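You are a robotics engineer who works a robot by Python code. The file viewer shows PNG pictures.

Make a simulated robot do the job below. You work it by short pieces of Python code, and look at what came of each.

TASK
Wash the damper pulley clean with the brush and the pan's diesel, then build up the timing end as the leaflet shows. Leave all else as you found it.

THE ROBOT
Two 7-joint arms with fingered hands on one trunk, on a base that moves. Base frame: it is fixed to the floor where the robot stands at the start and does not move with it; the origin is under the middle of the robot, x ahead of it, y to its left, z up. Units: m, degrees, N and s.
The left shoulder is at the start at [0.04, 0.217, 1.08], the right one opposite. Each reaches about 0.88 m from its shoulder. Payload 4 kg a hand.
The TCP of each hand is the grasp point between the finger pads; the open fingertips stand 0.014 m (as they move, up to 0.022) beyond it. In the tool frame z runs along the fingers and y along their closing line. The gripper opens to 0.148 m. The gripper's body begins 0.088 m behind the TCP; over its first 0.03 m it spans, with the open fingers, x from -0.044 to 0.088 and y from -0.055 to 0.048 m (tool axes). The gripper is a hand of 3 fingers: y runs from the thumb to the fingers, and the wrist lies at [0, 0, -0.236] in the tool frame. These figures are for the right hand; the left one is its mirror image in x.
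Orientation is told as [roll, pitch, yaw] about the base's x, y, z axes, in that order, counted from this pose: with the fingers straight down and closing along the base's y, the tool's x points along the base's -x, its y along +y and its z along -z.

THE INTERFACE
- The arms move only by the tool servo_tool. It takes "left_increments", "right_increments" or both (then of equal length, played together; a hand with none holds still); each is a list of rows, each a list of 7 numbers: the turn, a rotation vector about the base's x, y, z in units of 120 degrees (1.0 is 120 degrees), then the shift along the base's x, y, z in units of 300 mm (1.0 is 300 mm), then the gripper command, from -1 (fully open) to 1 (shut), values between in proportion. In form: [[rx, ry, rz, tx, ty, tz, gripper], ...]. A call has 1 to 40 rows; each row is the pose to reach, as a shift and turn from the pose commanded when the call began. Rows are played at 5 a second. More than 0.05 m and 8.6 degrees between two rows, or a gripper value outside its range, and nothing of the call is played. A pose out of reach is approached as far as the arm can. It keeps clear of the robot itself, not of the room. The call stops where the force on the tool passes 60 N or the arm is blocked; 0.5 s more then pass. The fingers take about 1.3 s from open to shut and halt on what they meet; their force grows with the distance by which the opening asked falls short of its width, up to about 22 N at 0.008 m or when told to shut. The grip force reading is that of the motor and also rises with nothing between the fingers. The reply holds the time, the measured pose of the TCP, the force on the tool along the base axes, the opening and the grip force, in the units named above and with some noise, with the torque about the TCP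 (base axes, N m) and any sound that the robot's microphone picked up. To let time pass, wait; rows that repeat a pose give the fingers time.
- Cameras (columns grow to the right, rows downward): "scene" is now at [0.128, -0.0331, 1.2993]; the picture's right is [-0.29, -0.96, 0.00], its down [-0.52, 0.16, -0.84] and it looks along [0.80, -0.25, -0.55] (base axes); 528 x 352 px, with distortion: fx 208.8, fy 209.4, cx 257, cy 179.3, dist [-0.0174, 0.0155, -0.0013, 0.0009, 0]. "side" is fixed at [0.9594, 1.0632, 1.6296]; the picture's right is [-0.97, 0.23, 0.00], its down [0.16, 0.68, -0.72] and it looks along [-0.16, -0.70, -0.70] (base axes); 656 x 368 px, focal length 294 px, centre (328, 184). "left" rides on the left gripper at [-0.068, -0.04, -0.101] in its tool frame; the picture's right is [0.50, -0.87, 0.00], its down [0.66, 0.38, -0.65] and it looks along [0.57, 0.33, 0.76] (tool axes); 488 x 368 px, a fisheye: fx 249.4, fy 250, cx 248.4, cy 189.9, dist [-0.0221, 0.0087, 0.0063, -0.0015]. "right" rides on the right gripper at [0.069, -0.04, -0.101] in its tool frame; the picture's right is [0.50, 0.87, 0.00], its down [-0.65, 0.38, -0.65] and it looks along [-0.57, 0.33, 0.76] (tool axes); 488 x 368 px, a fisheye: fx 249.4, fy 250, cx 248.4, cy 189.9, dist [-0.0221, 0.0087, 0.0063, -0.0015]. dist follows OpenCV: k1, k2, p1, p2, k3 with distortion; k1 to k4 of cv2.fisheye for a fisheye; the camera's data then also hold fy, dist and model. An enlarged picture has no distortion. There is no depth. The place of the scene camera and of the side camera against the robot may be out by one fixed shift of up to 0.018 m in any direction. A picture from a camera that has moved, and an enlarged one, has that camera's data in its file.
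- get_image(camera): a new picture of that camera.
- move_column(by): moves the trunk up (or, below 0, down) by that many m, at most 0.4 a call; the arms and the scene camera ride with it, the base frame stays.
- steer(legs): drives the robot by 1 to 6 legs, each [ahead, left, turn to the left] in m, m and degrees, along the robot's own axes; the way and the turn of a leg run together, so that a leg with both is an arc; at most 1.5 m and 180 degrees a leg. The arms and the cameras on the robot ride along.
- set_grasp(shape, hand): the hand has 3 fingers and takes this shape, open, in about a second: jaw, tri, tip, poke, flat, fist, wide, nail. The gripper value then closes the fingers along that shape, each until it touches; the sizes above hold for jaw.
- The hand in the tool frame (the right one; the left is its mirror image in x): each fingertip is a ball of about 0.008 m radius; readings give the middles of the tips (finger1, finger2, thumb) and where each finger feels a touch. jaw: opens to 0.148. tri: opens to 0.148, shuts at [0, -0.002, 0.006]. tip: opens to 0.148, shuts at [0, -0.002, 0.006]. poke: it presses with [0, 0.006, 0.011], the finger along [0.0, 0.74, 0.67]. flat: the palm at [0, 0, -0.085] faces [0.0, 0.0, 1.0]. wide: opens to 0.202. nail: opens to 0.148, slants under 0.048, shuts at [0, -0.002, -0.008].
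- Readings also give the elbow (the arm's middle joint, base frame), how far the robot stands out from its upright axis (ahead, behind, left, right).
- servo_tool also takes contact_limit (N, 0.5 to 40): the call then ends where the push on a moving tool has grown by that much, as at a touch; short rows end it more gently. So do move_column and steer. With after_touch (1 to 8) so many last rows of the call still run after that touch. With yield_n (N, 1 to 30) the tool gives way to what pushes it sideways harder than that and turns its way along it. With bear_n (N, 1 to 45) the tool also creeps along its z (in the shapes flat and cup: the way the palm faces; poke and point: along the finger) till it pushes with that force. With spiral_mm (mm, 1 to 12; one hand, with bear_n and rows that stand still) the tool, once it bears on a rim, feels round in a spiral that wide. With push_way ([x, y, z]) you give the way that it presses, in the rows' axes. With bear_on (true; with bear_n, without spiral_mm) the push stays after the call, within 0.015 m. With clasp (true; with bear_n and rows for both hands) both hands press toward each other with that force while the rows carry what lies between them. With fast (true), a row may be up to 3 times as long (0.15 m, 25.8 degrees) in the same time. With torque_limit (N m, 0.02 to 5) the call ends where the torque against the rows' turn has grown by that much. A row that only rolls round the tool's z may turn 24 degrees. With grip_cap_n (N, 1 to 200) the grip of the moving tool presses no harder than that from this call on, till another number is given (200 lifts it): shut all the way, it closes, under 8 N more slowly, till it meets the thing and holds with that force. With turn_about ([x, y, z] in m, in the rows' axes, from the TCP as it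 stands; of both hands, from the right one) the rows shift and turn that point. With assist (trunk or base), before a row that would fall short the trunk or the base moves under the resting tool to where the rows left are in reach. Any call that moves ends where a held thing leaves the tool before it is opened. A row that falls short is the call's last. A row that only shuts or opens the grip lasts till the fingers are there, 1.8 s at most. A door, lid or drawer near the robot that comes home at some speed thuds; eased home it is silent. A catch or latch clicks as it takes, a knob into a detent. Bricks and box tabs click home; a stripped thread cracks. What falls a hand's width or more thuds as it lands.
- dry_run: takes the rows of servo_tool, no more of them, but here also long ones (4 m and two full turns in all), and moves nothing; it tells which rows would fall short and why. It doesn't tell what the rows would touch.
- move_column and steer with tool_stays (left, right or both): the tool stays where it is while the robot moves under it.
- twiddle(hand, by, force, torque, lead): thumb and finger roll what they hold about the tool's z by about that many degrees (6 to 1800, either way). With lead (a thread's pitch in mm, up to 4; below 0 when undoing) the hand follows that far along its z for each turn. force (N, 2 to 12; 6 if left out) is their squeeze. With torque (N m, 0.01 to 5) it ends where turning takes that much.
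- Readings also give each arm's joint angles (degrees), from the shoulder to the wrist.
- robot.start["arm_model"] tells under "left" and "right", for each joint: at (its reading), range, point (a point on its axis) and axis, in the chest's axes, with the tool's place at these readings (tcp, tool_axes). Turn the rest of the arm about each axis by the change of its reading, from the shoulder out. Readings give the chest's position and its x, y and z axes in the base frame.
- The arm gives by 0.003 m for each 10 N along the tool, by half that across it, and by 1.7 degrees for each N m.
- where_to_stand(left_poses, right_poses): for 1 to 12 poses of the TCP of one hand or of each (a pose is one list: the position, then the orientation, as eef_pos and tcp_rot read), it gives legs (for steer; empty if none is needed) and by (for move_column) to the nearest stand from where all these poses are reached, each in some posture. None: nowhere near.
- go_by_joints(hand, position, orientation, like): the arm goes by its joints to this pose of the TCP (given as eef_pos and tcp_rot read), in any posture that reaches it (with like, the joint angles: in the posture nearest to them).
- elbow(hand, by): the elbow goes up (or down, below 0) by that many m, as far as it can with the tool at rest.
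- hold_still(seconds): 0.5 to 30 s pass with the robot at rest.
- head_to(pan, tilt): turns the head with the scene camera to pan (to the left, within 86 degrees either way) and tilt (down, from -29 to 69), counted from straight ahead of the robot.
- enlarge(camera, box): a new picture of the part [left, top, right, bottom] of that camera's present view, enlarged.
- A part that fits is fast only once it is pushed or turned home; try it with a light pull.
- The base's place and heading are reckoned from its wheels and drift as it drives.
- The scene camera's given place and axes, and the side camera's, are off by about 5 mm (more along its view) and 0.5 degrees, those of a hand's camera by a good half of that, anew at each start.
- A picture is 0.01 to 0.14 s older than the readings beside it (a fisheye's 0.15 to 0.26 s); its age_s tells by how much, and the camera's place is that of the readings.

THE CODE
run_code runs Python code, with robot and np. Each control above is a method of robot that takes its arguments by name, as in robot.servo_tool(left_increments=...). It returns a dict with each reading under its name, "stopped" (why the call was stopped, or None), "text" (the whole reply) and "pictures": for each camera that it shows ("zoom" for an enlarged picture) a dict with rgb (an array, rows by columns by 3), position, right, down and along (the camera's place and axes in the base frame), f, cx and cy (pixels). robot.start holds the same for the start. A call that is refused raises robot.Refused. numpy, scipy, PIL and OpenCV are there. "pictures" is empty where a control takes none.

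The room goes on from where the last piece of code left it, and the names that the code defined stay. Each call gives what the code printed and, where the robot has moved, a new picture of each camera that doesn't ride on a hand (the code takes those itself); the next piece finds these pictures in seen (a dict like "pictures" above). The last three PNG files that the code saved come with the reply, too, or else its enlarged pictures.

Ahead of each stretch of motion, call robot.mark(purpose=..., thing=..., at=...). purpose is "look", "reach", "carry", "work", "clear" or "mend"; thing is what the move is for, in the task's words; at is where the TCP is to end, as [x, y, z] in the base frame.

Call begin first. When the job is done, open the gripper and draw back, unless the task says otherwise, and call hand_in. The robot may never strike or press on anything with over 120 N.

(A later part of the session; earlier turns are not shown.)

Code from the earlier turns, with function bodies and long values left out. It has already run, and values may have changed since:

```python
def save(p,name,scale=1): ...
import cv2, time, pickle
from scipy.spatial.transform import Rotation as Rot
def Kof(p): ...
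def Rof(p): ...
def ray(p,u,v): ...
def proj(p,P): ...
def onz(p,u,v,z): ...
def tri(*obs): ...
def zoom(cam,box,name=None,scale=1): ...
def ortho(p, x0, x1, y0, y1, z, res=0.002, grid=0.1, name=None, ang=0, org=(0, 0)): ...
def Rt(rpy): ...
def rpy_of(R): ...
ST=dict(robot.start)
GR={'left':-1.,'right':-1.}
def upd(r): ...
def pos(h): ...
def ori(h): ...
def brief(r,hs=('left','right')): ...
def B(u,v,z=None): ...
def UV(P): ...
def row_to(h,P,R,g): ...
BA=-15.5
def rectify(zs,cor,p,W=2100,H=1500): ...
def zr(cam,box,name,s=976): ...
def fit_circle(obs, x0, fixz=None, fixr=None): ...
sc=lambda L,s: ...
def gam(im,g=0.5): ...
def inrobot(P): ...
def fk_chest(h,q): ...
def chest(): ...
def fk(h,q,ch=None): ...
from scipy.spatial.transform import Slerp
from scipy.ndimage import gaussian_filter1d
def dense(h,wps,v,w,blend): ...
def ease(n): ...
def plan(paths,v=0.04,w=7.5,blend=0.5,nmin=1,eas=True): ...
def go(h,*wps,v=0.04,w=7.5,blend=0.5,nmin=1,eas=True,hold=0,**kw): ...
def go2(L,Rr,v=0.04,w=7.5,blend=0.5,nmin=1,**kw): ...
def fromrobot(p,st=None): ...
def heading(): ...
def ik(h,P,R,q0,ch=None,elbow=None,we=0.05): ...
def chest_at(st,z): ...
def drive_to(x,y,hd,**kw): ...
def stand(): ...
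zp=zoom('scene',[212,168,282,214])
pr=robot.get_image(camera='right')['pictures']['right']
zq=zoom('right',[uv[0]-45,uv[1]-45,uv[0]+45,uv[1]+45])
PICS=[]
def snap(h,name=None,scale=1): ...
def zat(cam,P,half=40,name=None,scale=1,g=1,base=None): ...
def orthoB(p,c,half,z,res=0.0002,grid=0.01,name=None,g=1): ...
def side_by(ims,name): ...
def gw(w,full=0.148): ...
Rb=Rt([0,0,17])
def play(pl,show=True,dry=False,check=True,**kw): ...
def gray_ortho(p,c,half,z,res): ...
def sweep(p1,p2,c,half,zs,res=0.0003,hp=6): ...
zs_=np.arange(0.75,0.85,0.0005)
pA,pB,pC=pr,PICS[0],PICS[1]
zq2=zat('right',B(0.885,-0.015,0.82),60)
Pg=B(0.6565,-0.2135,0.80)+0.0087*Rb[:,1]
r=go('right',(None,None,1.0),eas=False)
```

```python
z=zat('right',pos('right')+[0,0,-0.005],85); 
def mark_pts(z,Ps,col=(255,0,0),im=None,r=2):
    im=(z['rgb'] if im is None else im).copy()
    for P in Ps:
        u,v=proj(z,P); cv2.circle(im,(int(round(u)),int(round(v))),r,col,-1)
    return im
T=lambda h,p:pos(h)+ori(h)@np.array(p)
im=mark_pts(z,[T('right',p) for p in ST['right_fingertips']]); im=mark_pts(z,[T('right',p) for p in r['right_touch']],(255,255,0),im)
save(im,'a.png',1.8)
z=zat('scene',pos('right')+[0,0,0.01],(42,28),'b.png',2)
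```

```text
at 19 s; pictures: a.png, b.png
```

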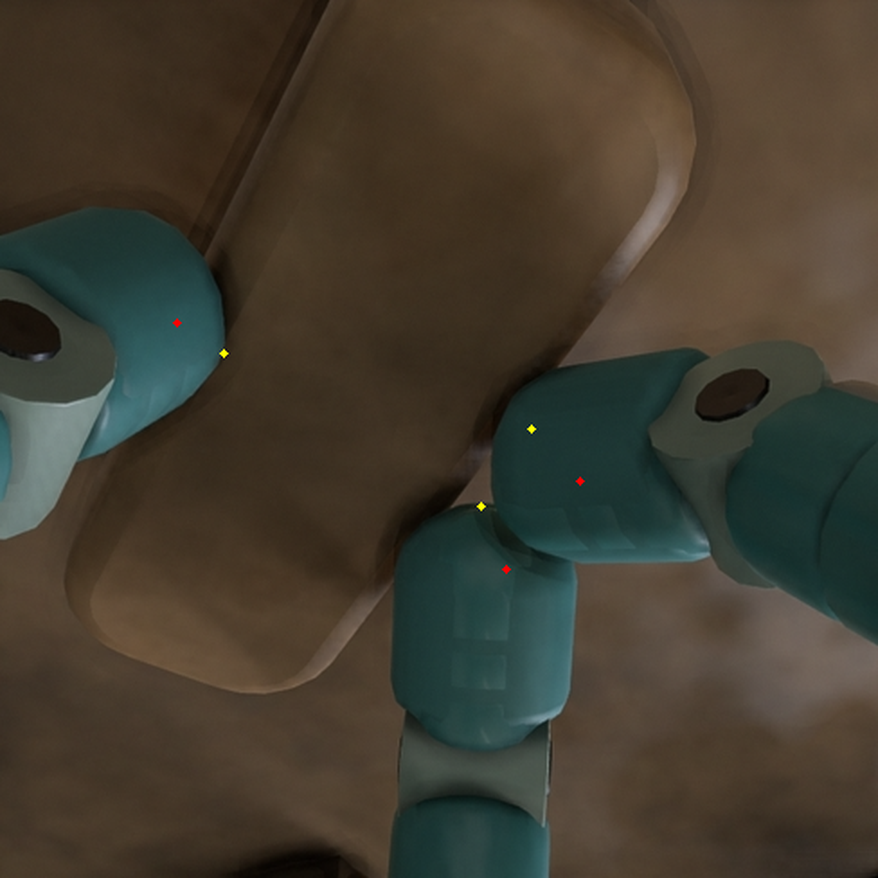

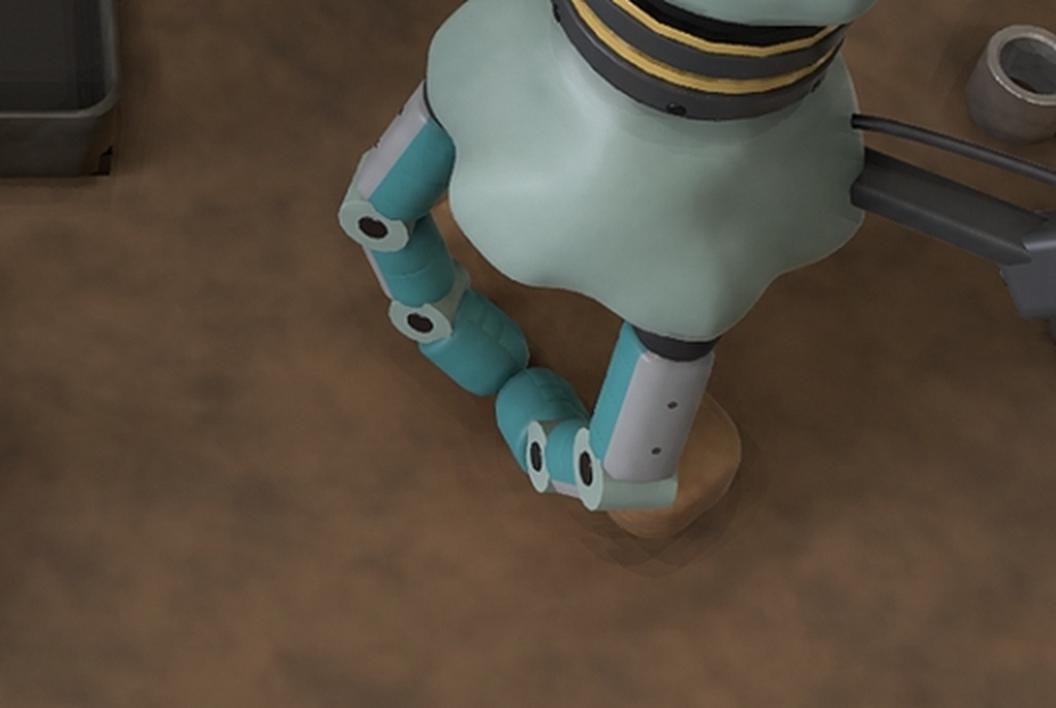

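```python
robot.mark(purpose='carry',thing='brush to the pan',at=list(B(0.762,-0.052,0.86)))
p0=pos('right')
r=go('right',(p0+[0,0,0.045],None),(B(0.72,-0.14,0.87),[0,0,40]),(B(0.762,-0.055,0.865),[0,0,62]),v=0.035)
print(r['right_fingertips'],r.get('right_touch'))
pD=snap('right','a.png',1.5)
zp2=zat('scene',B(0.80,-0.03,0.80),(54,36),'b.png',2,g=0.6)
```

```text
t=21.1 stop=None
 right p=[0.7174, -0.2591, 0.8618] rot=[0.0, 0.1, 61.8] F=[-0.3, 0.2, -0.7] T=[-0.02, 0.01, 0.0] w=0.0387 gf=21.8 el=[0.6165, -0.5068, 1.1798]
  right_touch: [[0.0042, 0.0087, 0.0063], [-0.0044, 0.0088, 0.0067], [-0.0001, -0.026, 0.0066]] | right joints allow a turn about the tool's z of: [120.0, -260.0]
[[0.0058, 0.0135, 0.0003], [-0.0072, 0.0131, -0.0006], [-0.0001, -0.0299, 0.0049]] [[0.0042, 0.0087, 0.0063], [-0.0044, 0.0088, 0.0067], [-0.0001, -0.026, 0.0066]]
at 21 s; pictures: scene, side, a.png, b.png
```

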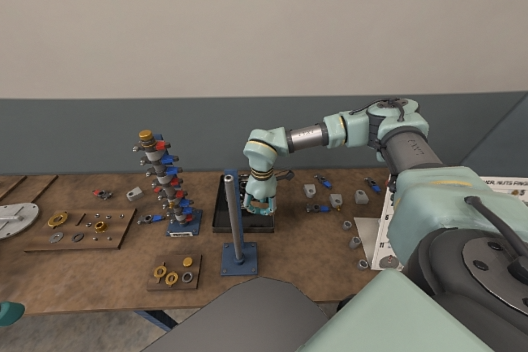

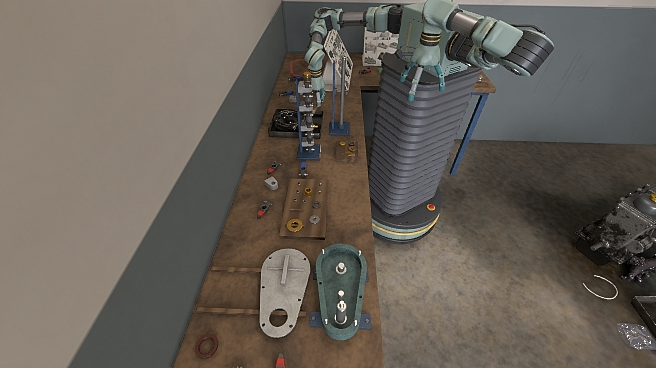

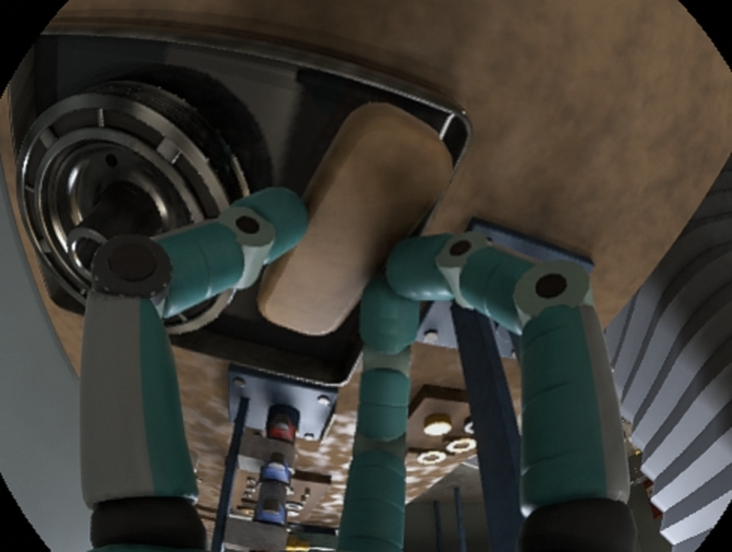

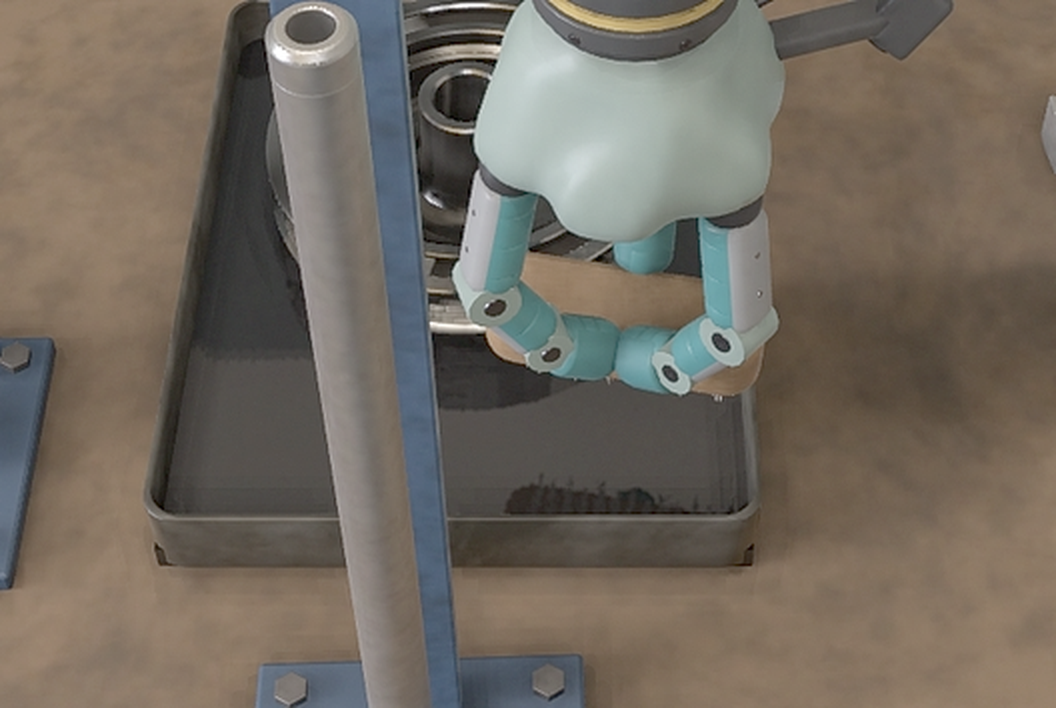

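```python
zq3=zat('right',B(0.86,-0.06,0.80),60,'a.png',2.2,g=0.45)
orthoB(pD,(0.84,-0.01),0.15,0.805,res=0.0003,grid=0.02,name='b.png',g=0.6);
orthoB(pr,(0.84,-0.01),0.15,0.805,res=0.0003,grid=0.02,name='c.png',g=0.6);
```

```text
at 21 s; pictures: a.png, b.png, c.png
```

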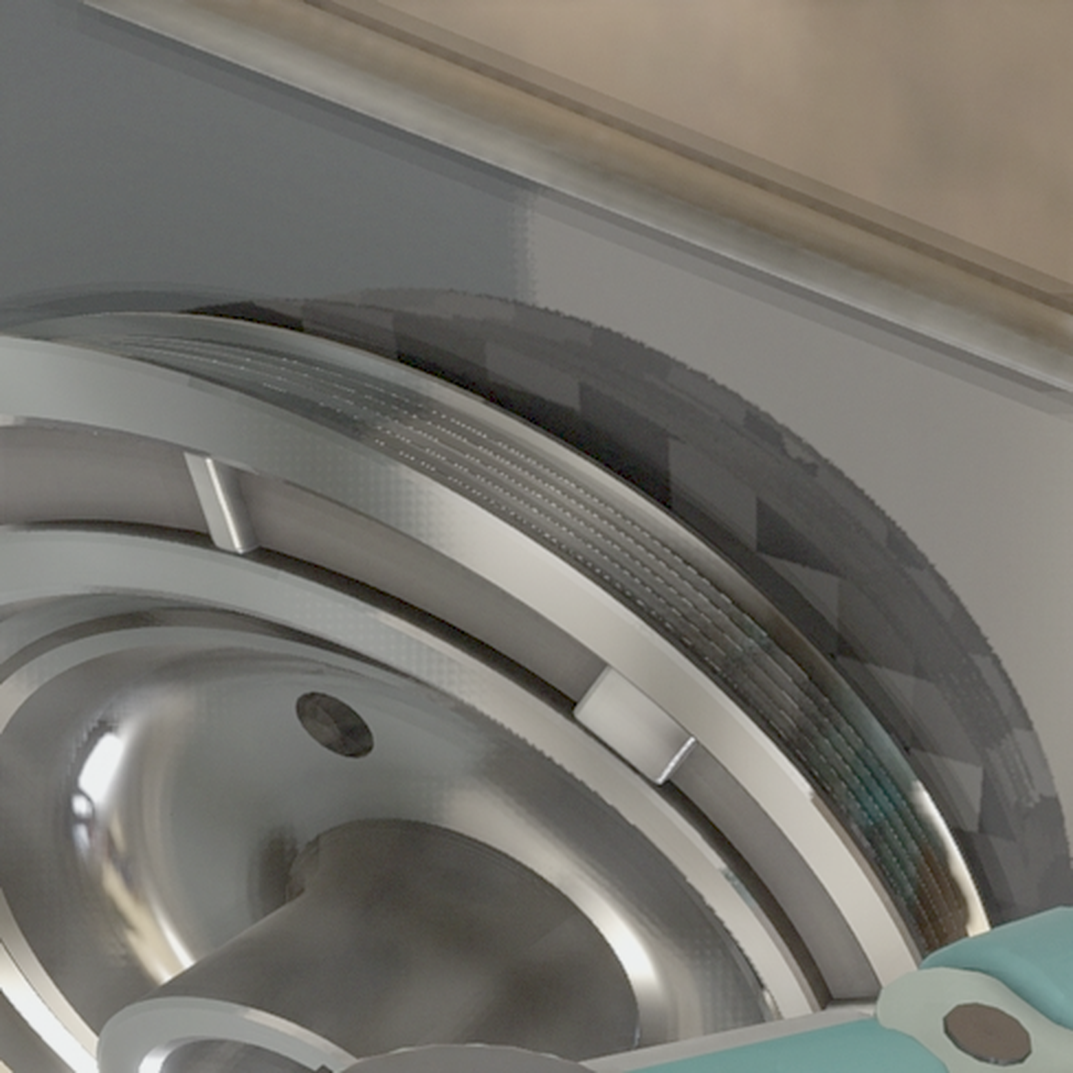

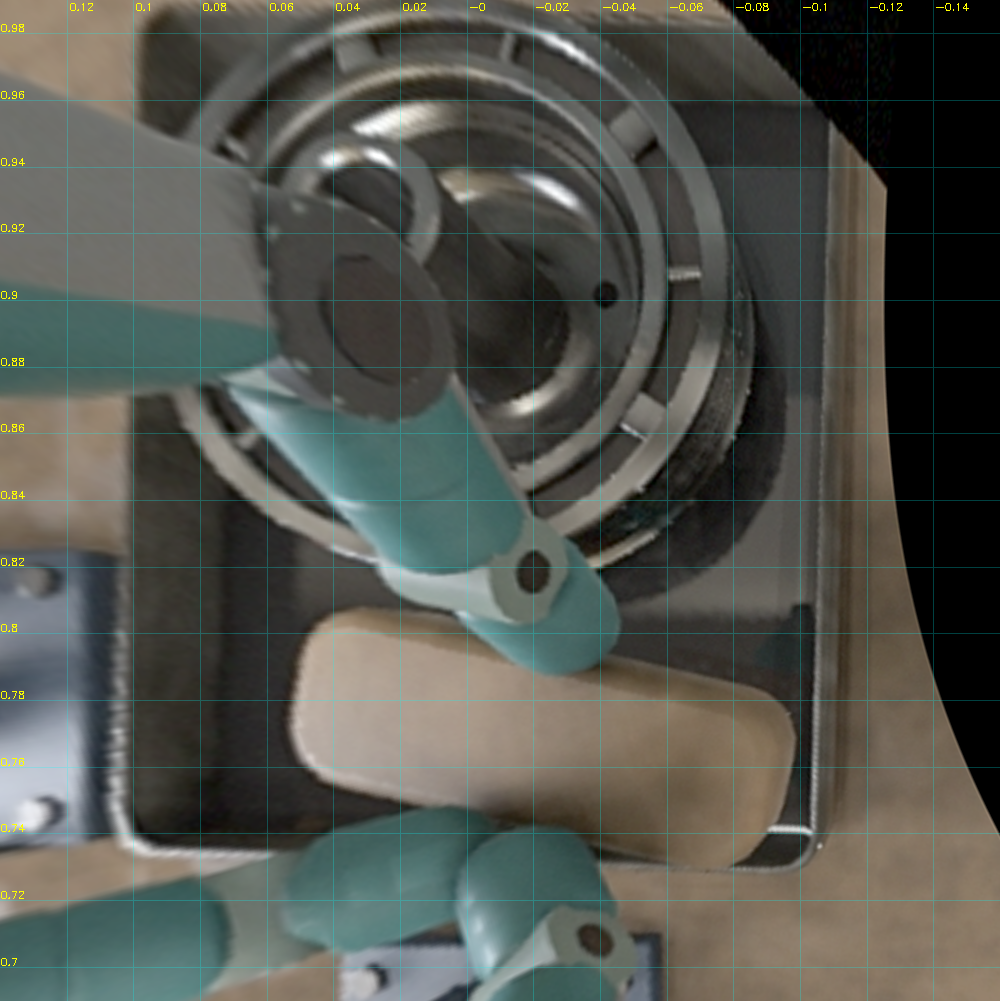

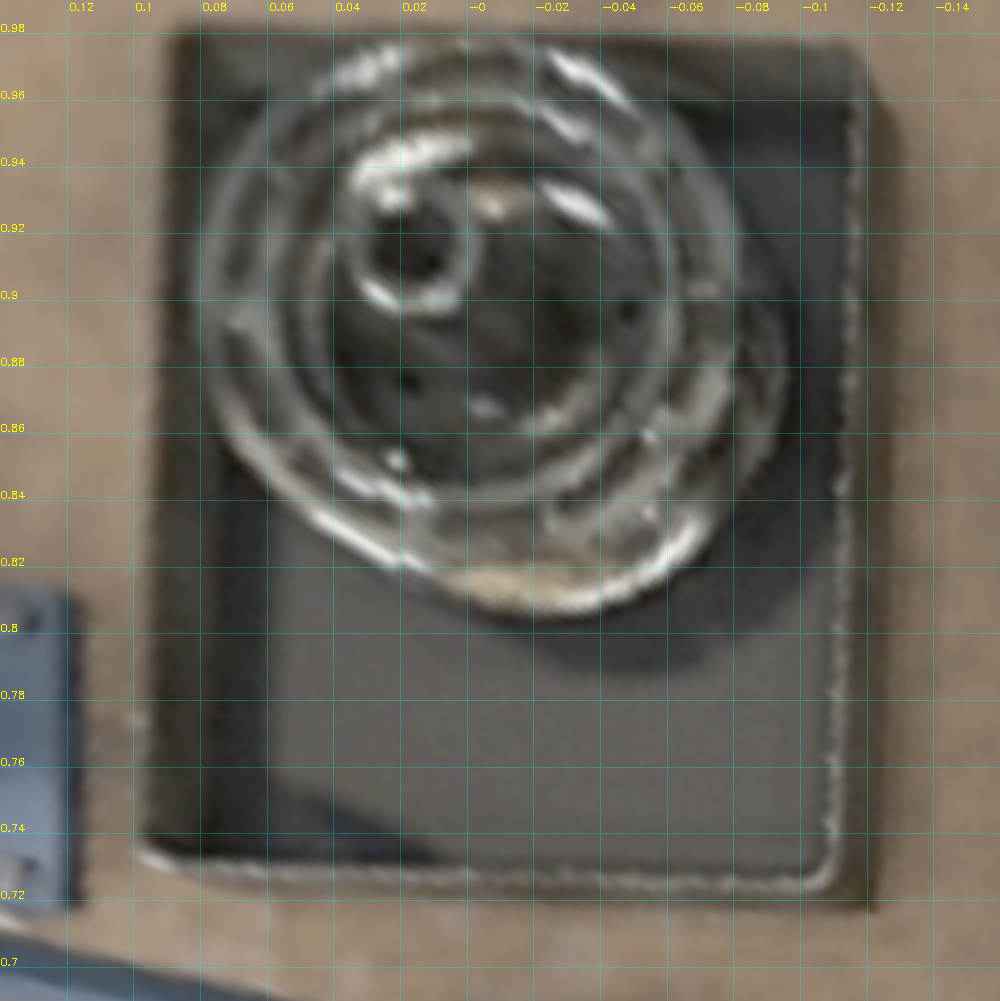

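```python
CMD={'left':None,'right':None}
def cpose(h):
    c=CMD[h]
    if c is not None and np.linalg.norm(c[0]-pos(h))<0.012 and np.degrees(Rot.from_matrix(c[1]@ori(h).T).magnitude())<4: return c
    return pos(h),ori(h)
def row_to(h,P,R,g):
    p0,Rc=cpose(h)
    return list(Rot.from_matrix(R@Rc.T).as_rotvec(degrees=True)/120)+list((np.array(P)-p0)/0.3)+[float(g)]
import inspect
def dense(h,wps,v,w,blend):
    P=[cpose(h)[0]];R=[cpose(h)[1]];G=[GR[h]]
    for wp in wps:
        wp=list(wp)+[None]*(3-len(wp))
        P.append(P[-1] if wp[0] is None else np.array(wp[0],float))
        R.append(R[-1] if wp[1] is None else (np.array(wp[1]) if np.ndim(wp[1])==2 else Rt(wp[1])))
        G.append(G[-1] if wp[2] is None else wp[2])
    T=[0]
    for i in range(1,len(P)):
        a=np.degrees(Rot.from_matrix(R[i]@R[i-1].T).magnitude())
        T.append(T[-1]+max(np.linalg.norm(P[i]-P[i-1])/v,a/w,abs(G[i]-G[i-1])/0.45,1e-3))
    T=np.array(T); n=600; s=np.linspace(0,T[-1],n)
    Pd=np.stack([np.interp(s,T,np.array(P)[:,k]) for k in range(3)],1); Gd=np.interp(s,T,G)
    q=Slerp(T,Rot.from_matrix(np.array(R)))(np.clip(s,0,T[-1])).as_quat()
    for i in range(1,n):
        if q[i]@q[i-1]<0: q[i]=-q[i]
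    if len(P)>2 and blend>0:
        sg=blend/T[-1]*n; k=min(int(4*sg)+1,n-1)
        def sm(X):
            E=np.concatenate([2*X[0]-X[1:k+1][::-1],X,2*X[-1]-X[-k-1:-1][::-1]]); return gaussian_filter1d(E,sg,axis=0,mode='nearest')[k:k+n]
        Pd=sm(Pd); q=sm(q)
    return T[-1],Pd,q/np.linalg.norm(q,axis=1,keepdims=True),Gd
def brief(r,hs=('left','right')):
    s='t=%.1f stop=%s'%(r.get('t',-1),r.get('stopped'))
    for h in hs:
        if h+'_eef_pos' in r:
            a=np.array(r[h+'_tcp_rot'])
            s+='\n %s uvz=%s rot=%s F=%s T=%s w=%s gf=%s el=%s'%(h,UV(r[h+'_eef_pos']),r[h+'_tcp_rot'],r.get(h+'_mean force',r[h+'_ft_force']),r[h+'_ft_torque'],r[h+'_gripper_width'],r[h+'_gripper_force'],UV(r[h+'_elbow']).round(2))
            if h+'_touch' in r: s+='\n   touch=%s'%r[h+'_touch']
    known=('t:','left_','right_','trunk travel','robot x','stands out','chest ','head pan','left joints allow','right joints allow')
    ex=[l for l in r['text'].split('\n') if not l.startswith(known)]
    if ex: s+='\n  '+' | '.join(ex)
    print(s)
def _play(pl,show=True,dry=False,**kw):
    n=len(next(iter(pl.values()))); i=0
    while i<n:
        m=n-i if n-i<=40 else min(40,(n-i+1)//2 if n-i<=80 else 40)
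        if dry:
            a={h+'_increments':[row_to(h,p,R,np.clip(g,-1,1)) for p,R,g in [L[int(j)] for j in np.linspace(0,n-1,min(n,40))]] for h,L in pl.items()}
            r=robot.dry_run(**a); print('DRY',n,'rows:',' | '.join(l for l in r['text'].split('\n') if 'fingertips at' not in l)); return r
        a={h+'_increments':[row_to(h,p,R,np.clip(g,-1,1)) for p,R,g in L[i:i+m]] for h,L in pl.items()}
        r=upd(robot.servo_tool(**a,**kw))
        bad=bool(r['stopped']) or 'out of reach' in r['text']
        for h,L in pl.items():
            GR[h]=float(np.clip(L[i+m-1][2],-1,1))
            CMD[h]=None if bad or any(k in kw for k in('bear_n','yield_n','assist','turn_about')) else (L[i+m-1][0].copy(),L[i+m-1][1].copy())
        i+=m
        if bad: break
    if show: brief(r,tuple(pl.keys()))
    return r
def nocmd(): CMD['left']=CMD['right']=None
robot.mark(purpose='work',thing='dip the brush in the diesel',at=list(B(0.763,-0.048,0.803)))
r=go('right',(B(0.763,-0.048,0.835),[0,0,62]),(B(0.763,-0.048,0.798),None),v=0.012,contact_limit=4)
z=zat('scene',B(0.78,-0.04,0.80),(54,36),'b.png',2,g=0.6)
z=zat('right',pos('right')+[0,0,-0.01],130,'a.png',2,g=0.6)
```

```text
t=24.5 stop=stopped in row 8 (right hand): the force on the tool changed by as much as was asked; the commanded pose now lies on the row's line, as far along as the tool got
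 right uvz=[ 0.7641 -0.0454  0.805 ] rot=[0.1, 0.3, 62.4] F=[-0.5, -0.2, 0.1] T=[0.01, -0.05, 0.0] w=0.0388 gf=22.0 el=[ 0.73 -0.3   1.14]
   touch=[[0.0035, 0.0083, 0.0062], [-0.0043, 0.0091, 0.0072], [-0.0001, -0.0258, 0.007]]
  stopped in row 8 (right hand): the force on the tool changed by as much as was asked; the commanded pose now lies on the row's line, as far along as the tool got
at 24 s; pictures: scene, side, b.png, a.png
```

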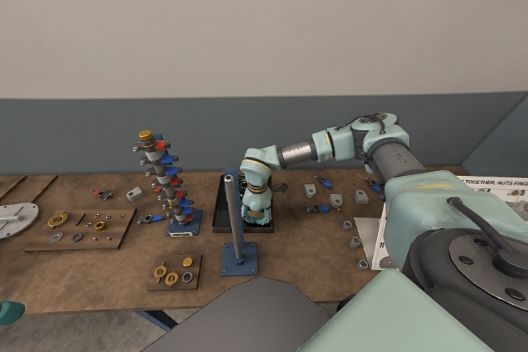

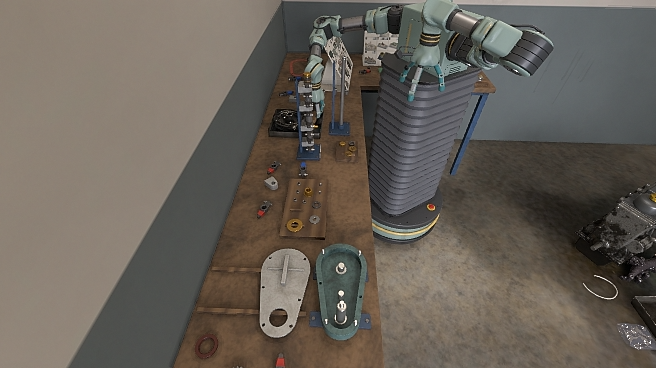

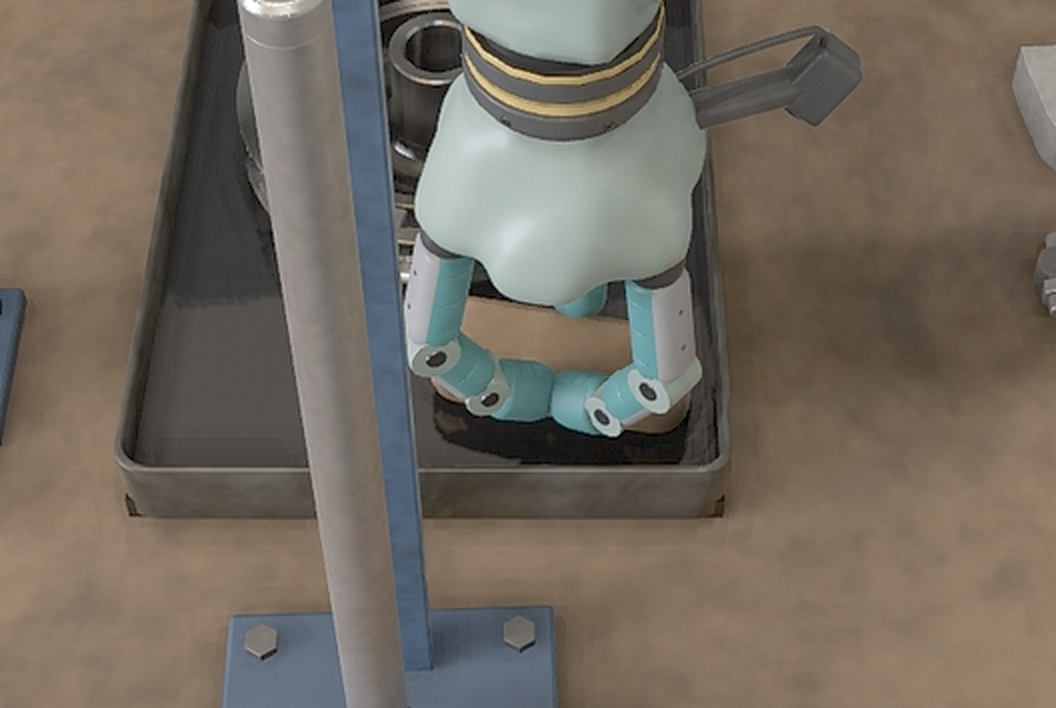

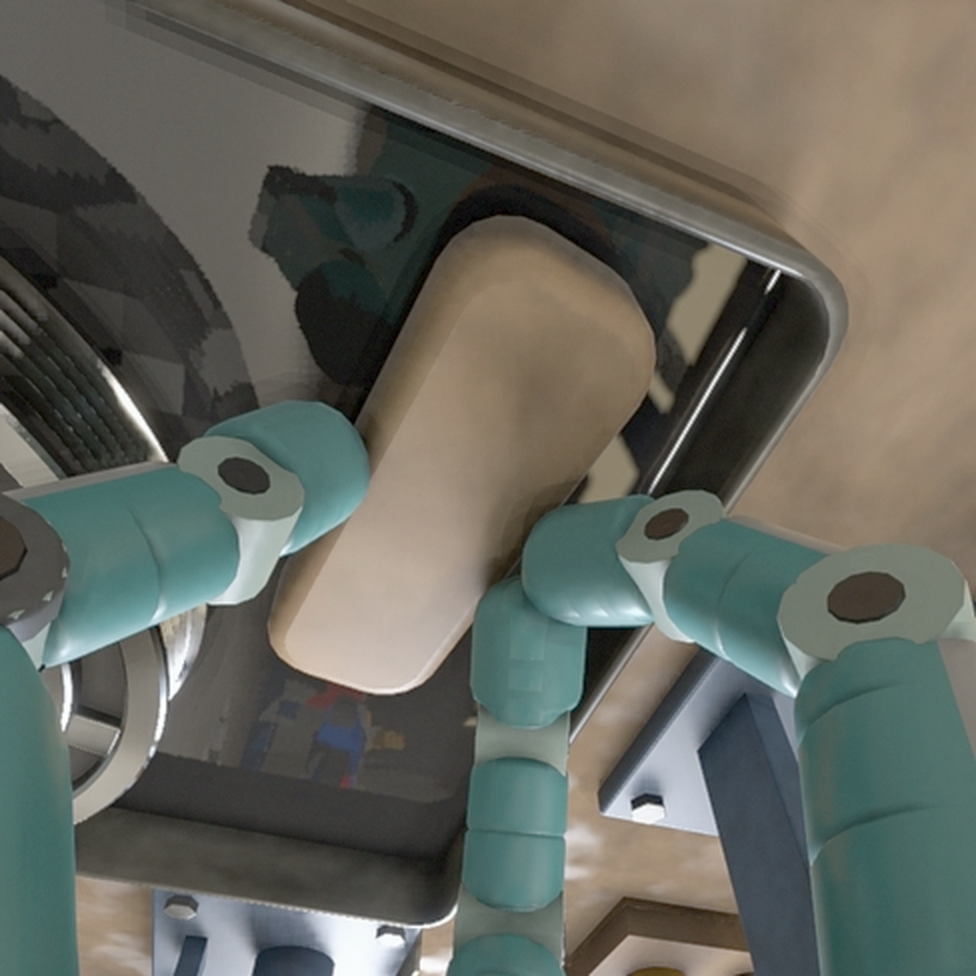

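```python
PC=np.array([0.892,-0.003])
def ringpose(phi,z,r=0.064,psi=None):
    psi=phi+BA-90 if psi is None else psi
    R=Rt([0,0,psi]); c=B(PC[0]+r*np.cos(np.radians(phi)),PC[1]+r*np.sin(np.radians(phi)),z)
    return c+0.0087*R[:,1],R
robot.mark(purpose='work',thing='scrub the damper pulley',at=list(ringpose(180,0.847)[0]))
p0=pos('right')
P1,R1=ringpose(185,0.853)
r=go('right',(p0+[0,0,0.058],None),(P1+[0,0,0.010],R1),(P1,R1),v=0.03,show=False)
r=go('right',(P1+[0,0,-0.012],R1),v=0.004,contact_limit=2)
z0=pos('right')[2]
rows=[]
for t in np.linspace(0,3*2*np.pi,37)[1:]:
    ph=185+28*np.sin(t); P,R=ringpose(ph,z0,psi=79.5+0.45*(ph-185)); rows.append((P,R,1.0))
r=play({'right':rows},bear_n=4)
z=zat('right',B(0.87,-0.03,0.8165),110,'a.png',2,g=0.6)
```

```text
t=28.1 stop=stopped in row 2 (right hand): the force on the tool changed by as much as was asked; the commanded pose now lies on the row's line, as far along as the tool got
 right uvz=[ 0.8212 -0.0109  0.8528] rot=[0.0, -0.5, 79.3] F=[0.4, 0.7, 0.0] T=[0.01, -0.01, 0.0] w=0.0387 gf=21.7 el=[ 0.74 -0.27  1.17]
   touch=[[0.0044, 0.0093, 0.007], [-0.0038, 0.0083, 0.0055], [-0.0001, -0.0261, 0.0065]]
  stopped in row 2 (right hand): the force on the tool changed by as much as was asked; the commanded pose now lies on the row's line, as far along as the tool got
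t=35.9 stop=None
 right uvz=[ 0.8186 -0.008   0.8532] rot=[0.0, -0.2, 79.7] F=[-0.1, -0.3, 3.9] T=[0.04, -0.02, -0.02] w=0.0387 gf=22.1 el=[ 0.74 -0.27  1.17]
   touch=[[0.0033, 0.0091, 0.007], [-0.0033, 0.0091, 0.0068], [0.0, -0.0259, 0.0066]]
at 36 s; pictures: scene, side, a.png
```

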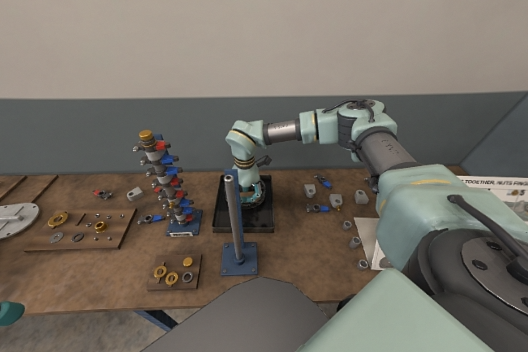

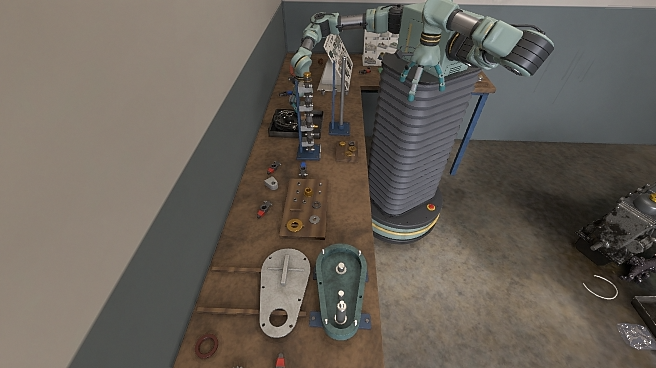

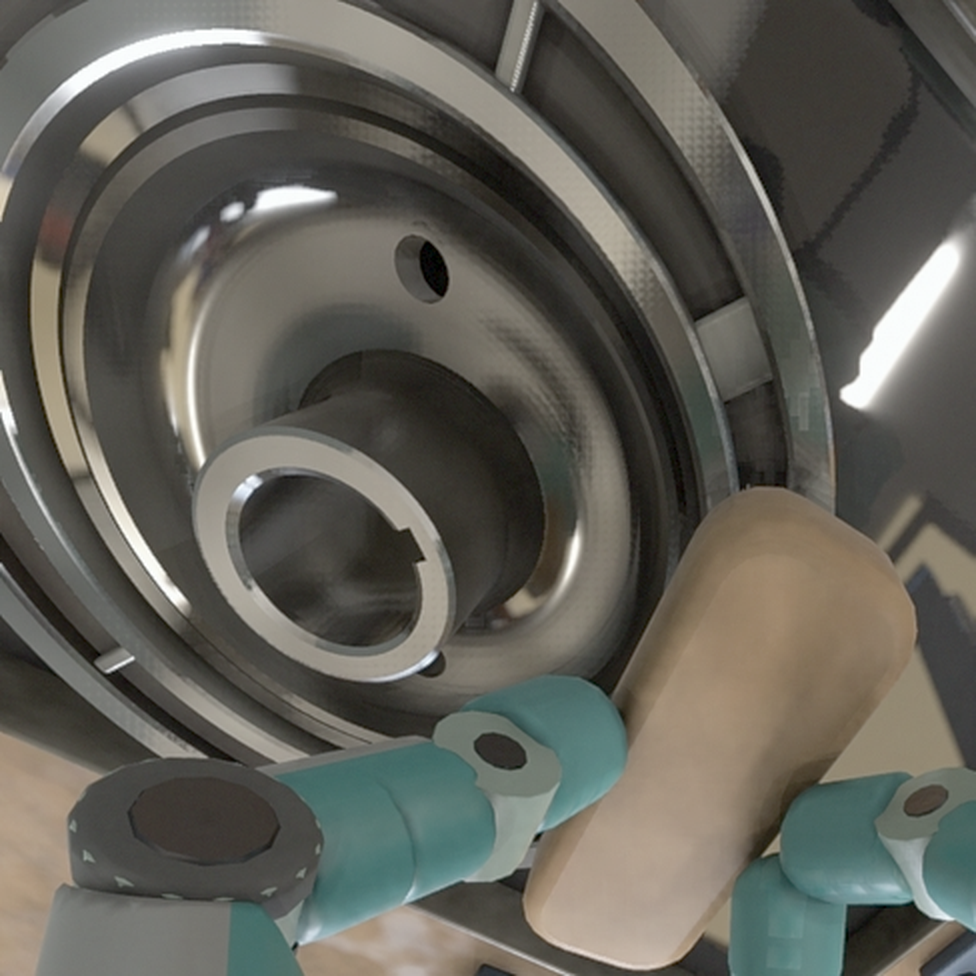

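```python
def scrub(phis,psif,f=4,r=0.064):
    z0=pos('right')[2]
    rows=[]
    for ph in phis:
        P,R=ringpose(ph,z0,r=r,psi=psif(ph)); rows.append((P,R,1.0))
    return play({'right':rows},bear_n=f)
t=np.linspace(0,1,41)[1:]
ph=185-75*np.minimum(t*3,1)-24*np.sin(t*3.25*2*np.pi)
r=scrub(ph,lambda p:79.5+0.65*(p-185))
z=zat('right',B(0.86,-0.01,0.82),130,'a.png',2,g=0.6)
z=zat('scene',B(0.885,-0.0,0.82),(36,24),'b.png',2,g=0.6)
```

```text
Traceback (most recent call last):
  File "code32", line 10, in <module>
    r=scrub(ph,lambda p:79.5+0.65*(p-185))
  File "code32", line 7, in scrub
    return play({'right':rows},bear_n=f)
  File "code23", line 10, in play
    return _play(pl,show=show,**kw)
  File "code30", line 52, in _play
    r=upd(robot.servo_tool(**a,**kw))
          ~~~~~~~~~~~~~~~~^^^^^^^^^^
Refused: row 1 steps farther than a row can; nothing moved
at 36 s; pictures: scene, side
```

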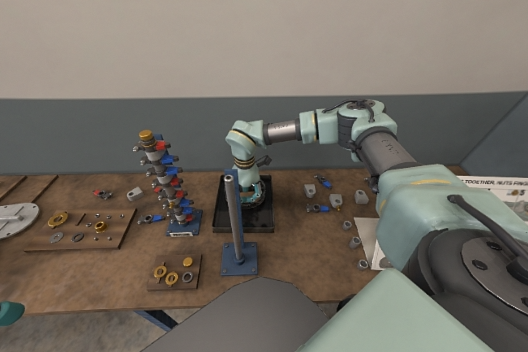

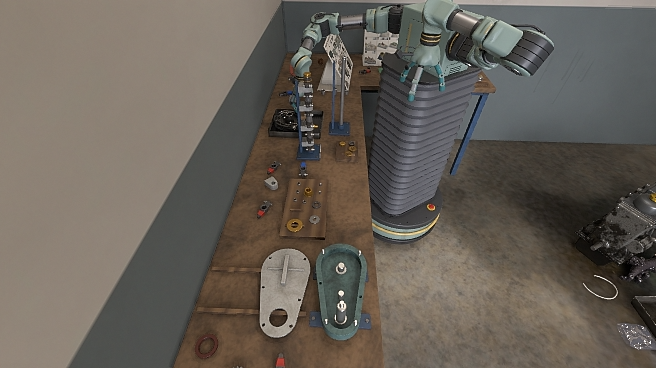

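```python
def scrub2(phis,psis,f=4,r=0.064):
    z0=pos('right')[2]
    return play({'right':[ringpose(ph,z0,r=r,psi=ps)+(1.0,) for ph,ps in zip(phis,psis)]},bear_n=f)
t=np.linspace(0,1,41)[1:]
mid=185-65*np.minimum(t*3,1); osc=-24*np.sin(t*3.25*2*np.pi)
r=scrub2(mid+osc,79.5+0.7*(mid-185)+0.3*osc)
z=zat('right',B(0.86,-0.01,0.82),130,'a.png',2,g=0.6)
z=zat('scene',B(0.885,-0.0,0.82),(36,24),'b.png',2,g=0.6)
```

```text
t=44.5 stop=stopped in row 40 (right hand): the held thing left the tool; the commanded pose is now the measured one
 right uvz=[0.8722 0.0665 0.8575] rot=[0.1, 0.1, 29.1] F=[1.8, -1.7, 12.9] T=[0.03, 0.0, -0.02] w=0.0023 gf=0.0 el=[ 0.74 -0.18  1.15]
   touch=[[0.0047, 0.0029, 0.0124], [-0.0052, 0.0037, 0.0116], None]
  stopped in row 40 (right hand): the held thing left the tool; the commanded pose is now the measured one
at 45 s; pictures: scene, side, a.png, b.png
```

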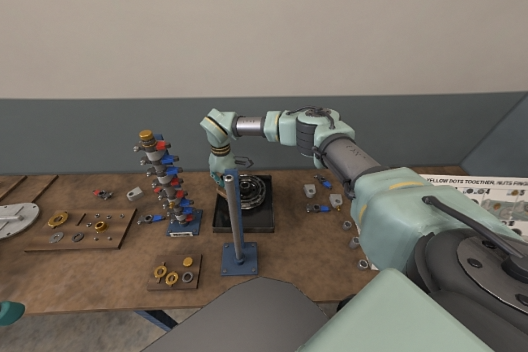

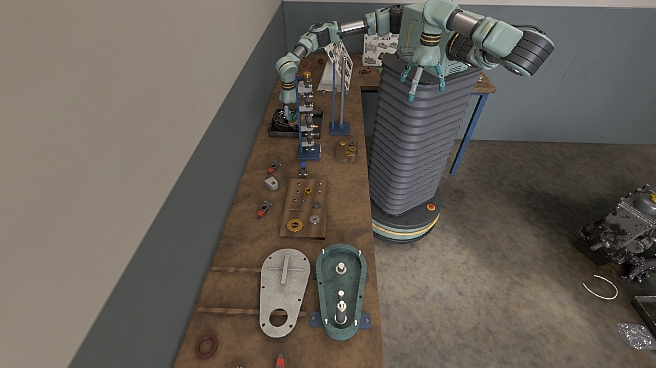

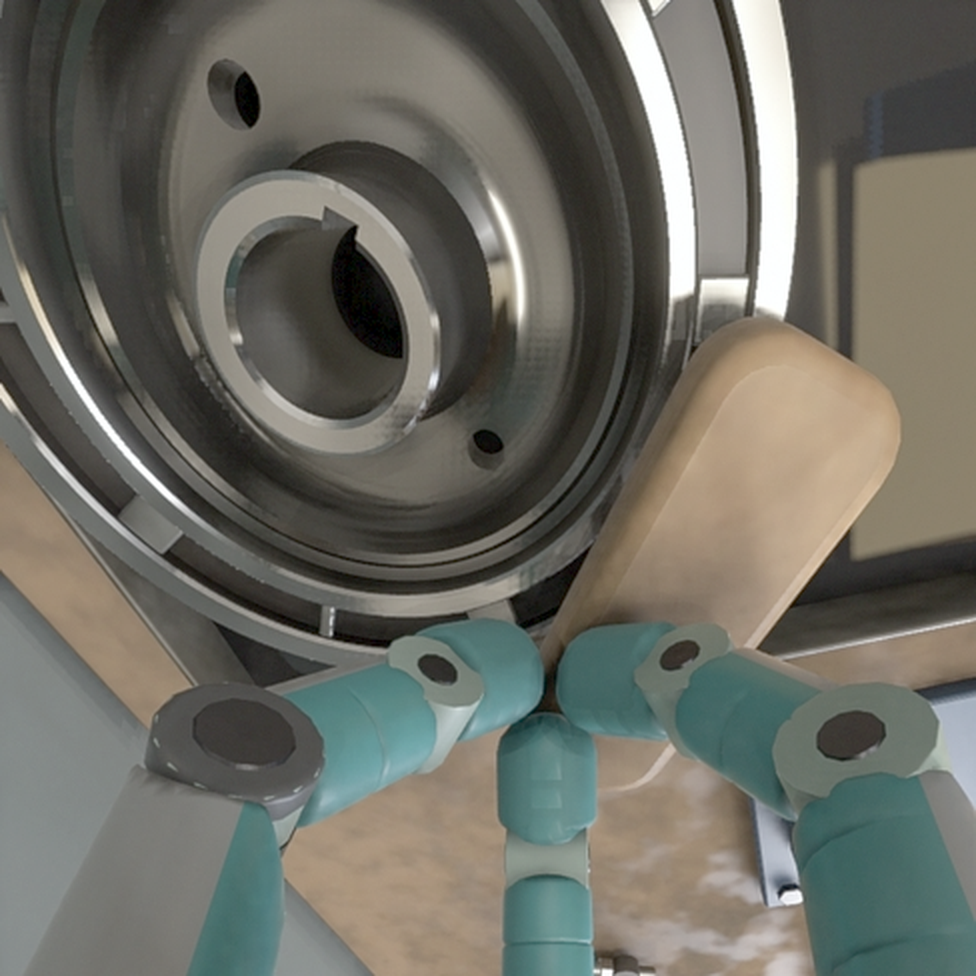

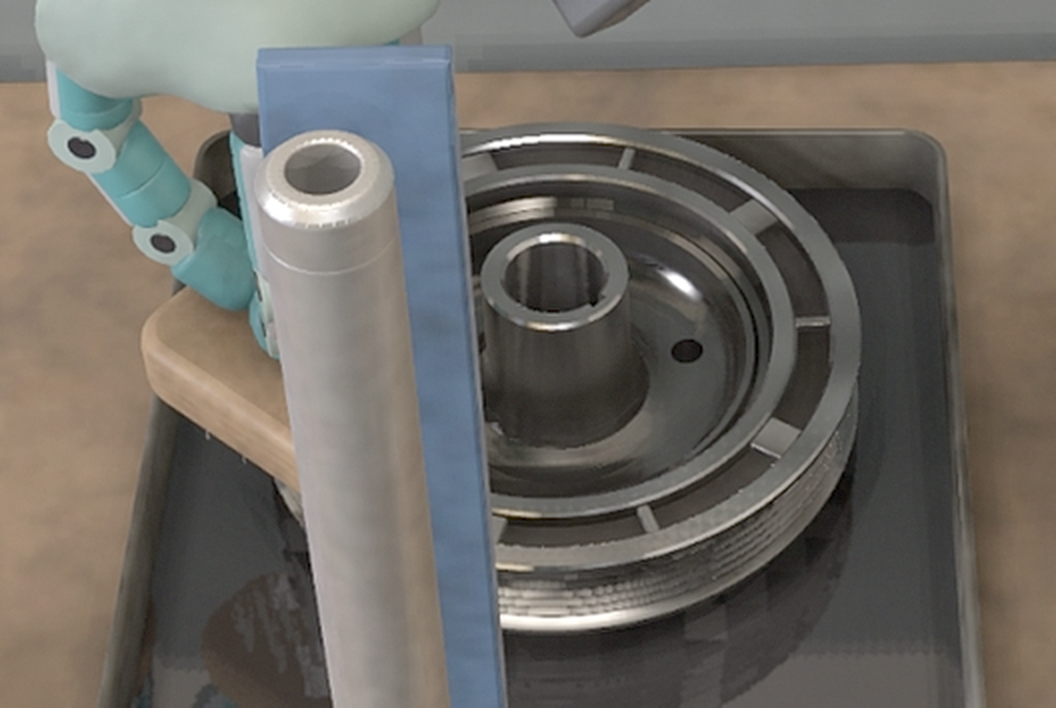

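```python
pE=snap('right')
za1=zat('right',B(0.86,0.06,0.84),110)
side_by([orthoB(za1,(0.87,0.05),0.085,0.849,res=0.0003,grid=0.02,g=0.6),orthoB(za1,(0.87,0.05),0.085,0.8215,res=0.0003,grid=0.02,g=0.6)],'a.png')
zs1=zat('side',B(0.87,0.05,0.84),(27,15),'b.png',1.8,g=0.6)
print(ST['right_fingertips'],[UV(T('right',p)) for p in ST['right_fingertips']])
```

```text
[[0.0076, 0.0043, 0.0035], [-0.0092, 0.0035, 0.0044], [-0.0002, -0.0063, 0.0065]] [array([0.8638, 0.0642, 0.854 ]), array([0.8763, 0.0755, 0.8531]), array([0.8768, 0.0622, 0.851 ])]
at 45 s; pictures: a.png, b.png
```

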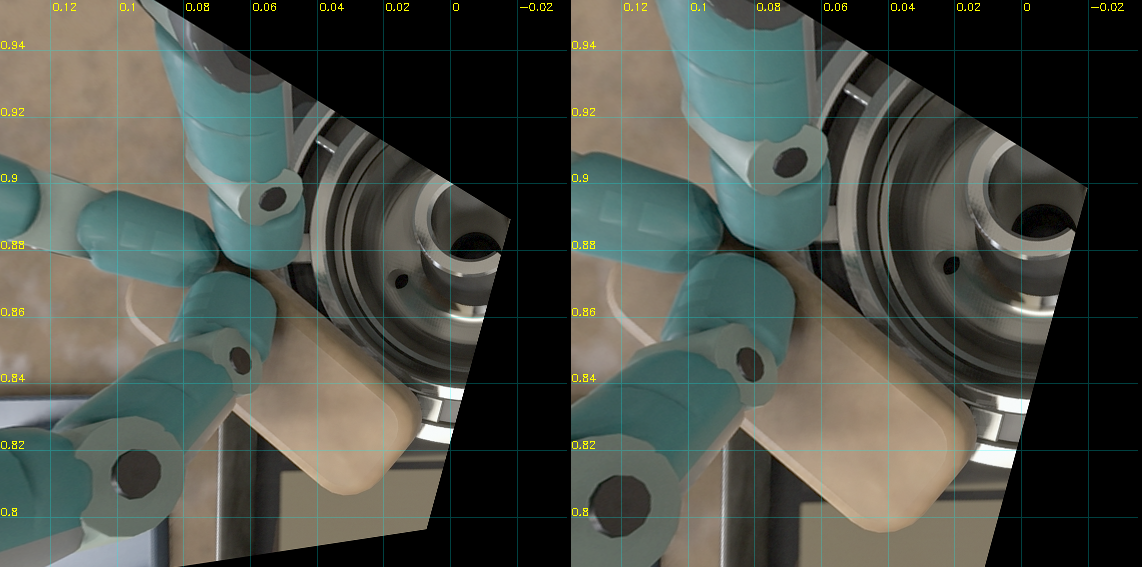

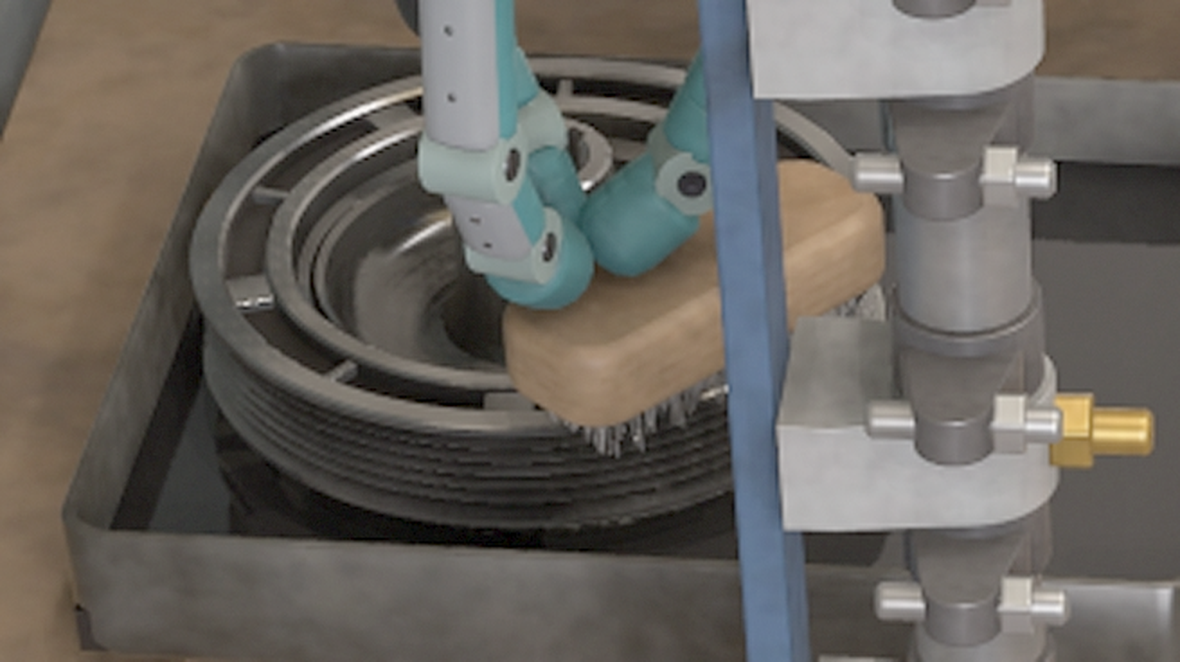

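```python
zn=zoom('scene',[212,168,282,214])
a=orthoB(zp,(0.892,-0.02),0.095,0.8215,res=0.0003,grid=0,g=0.5); b=orthoB(zn,(0.892,-0.02),0.095,0.8215,res=0.0003,grid=0,g=0.5)
side_by([a,b],'a.png')
z=zat('right',B(0.835,-0.03,0.82),50,'b.png',2,g=0.8)
```

```text
at 45 s; pictures: a.png, b.png
```

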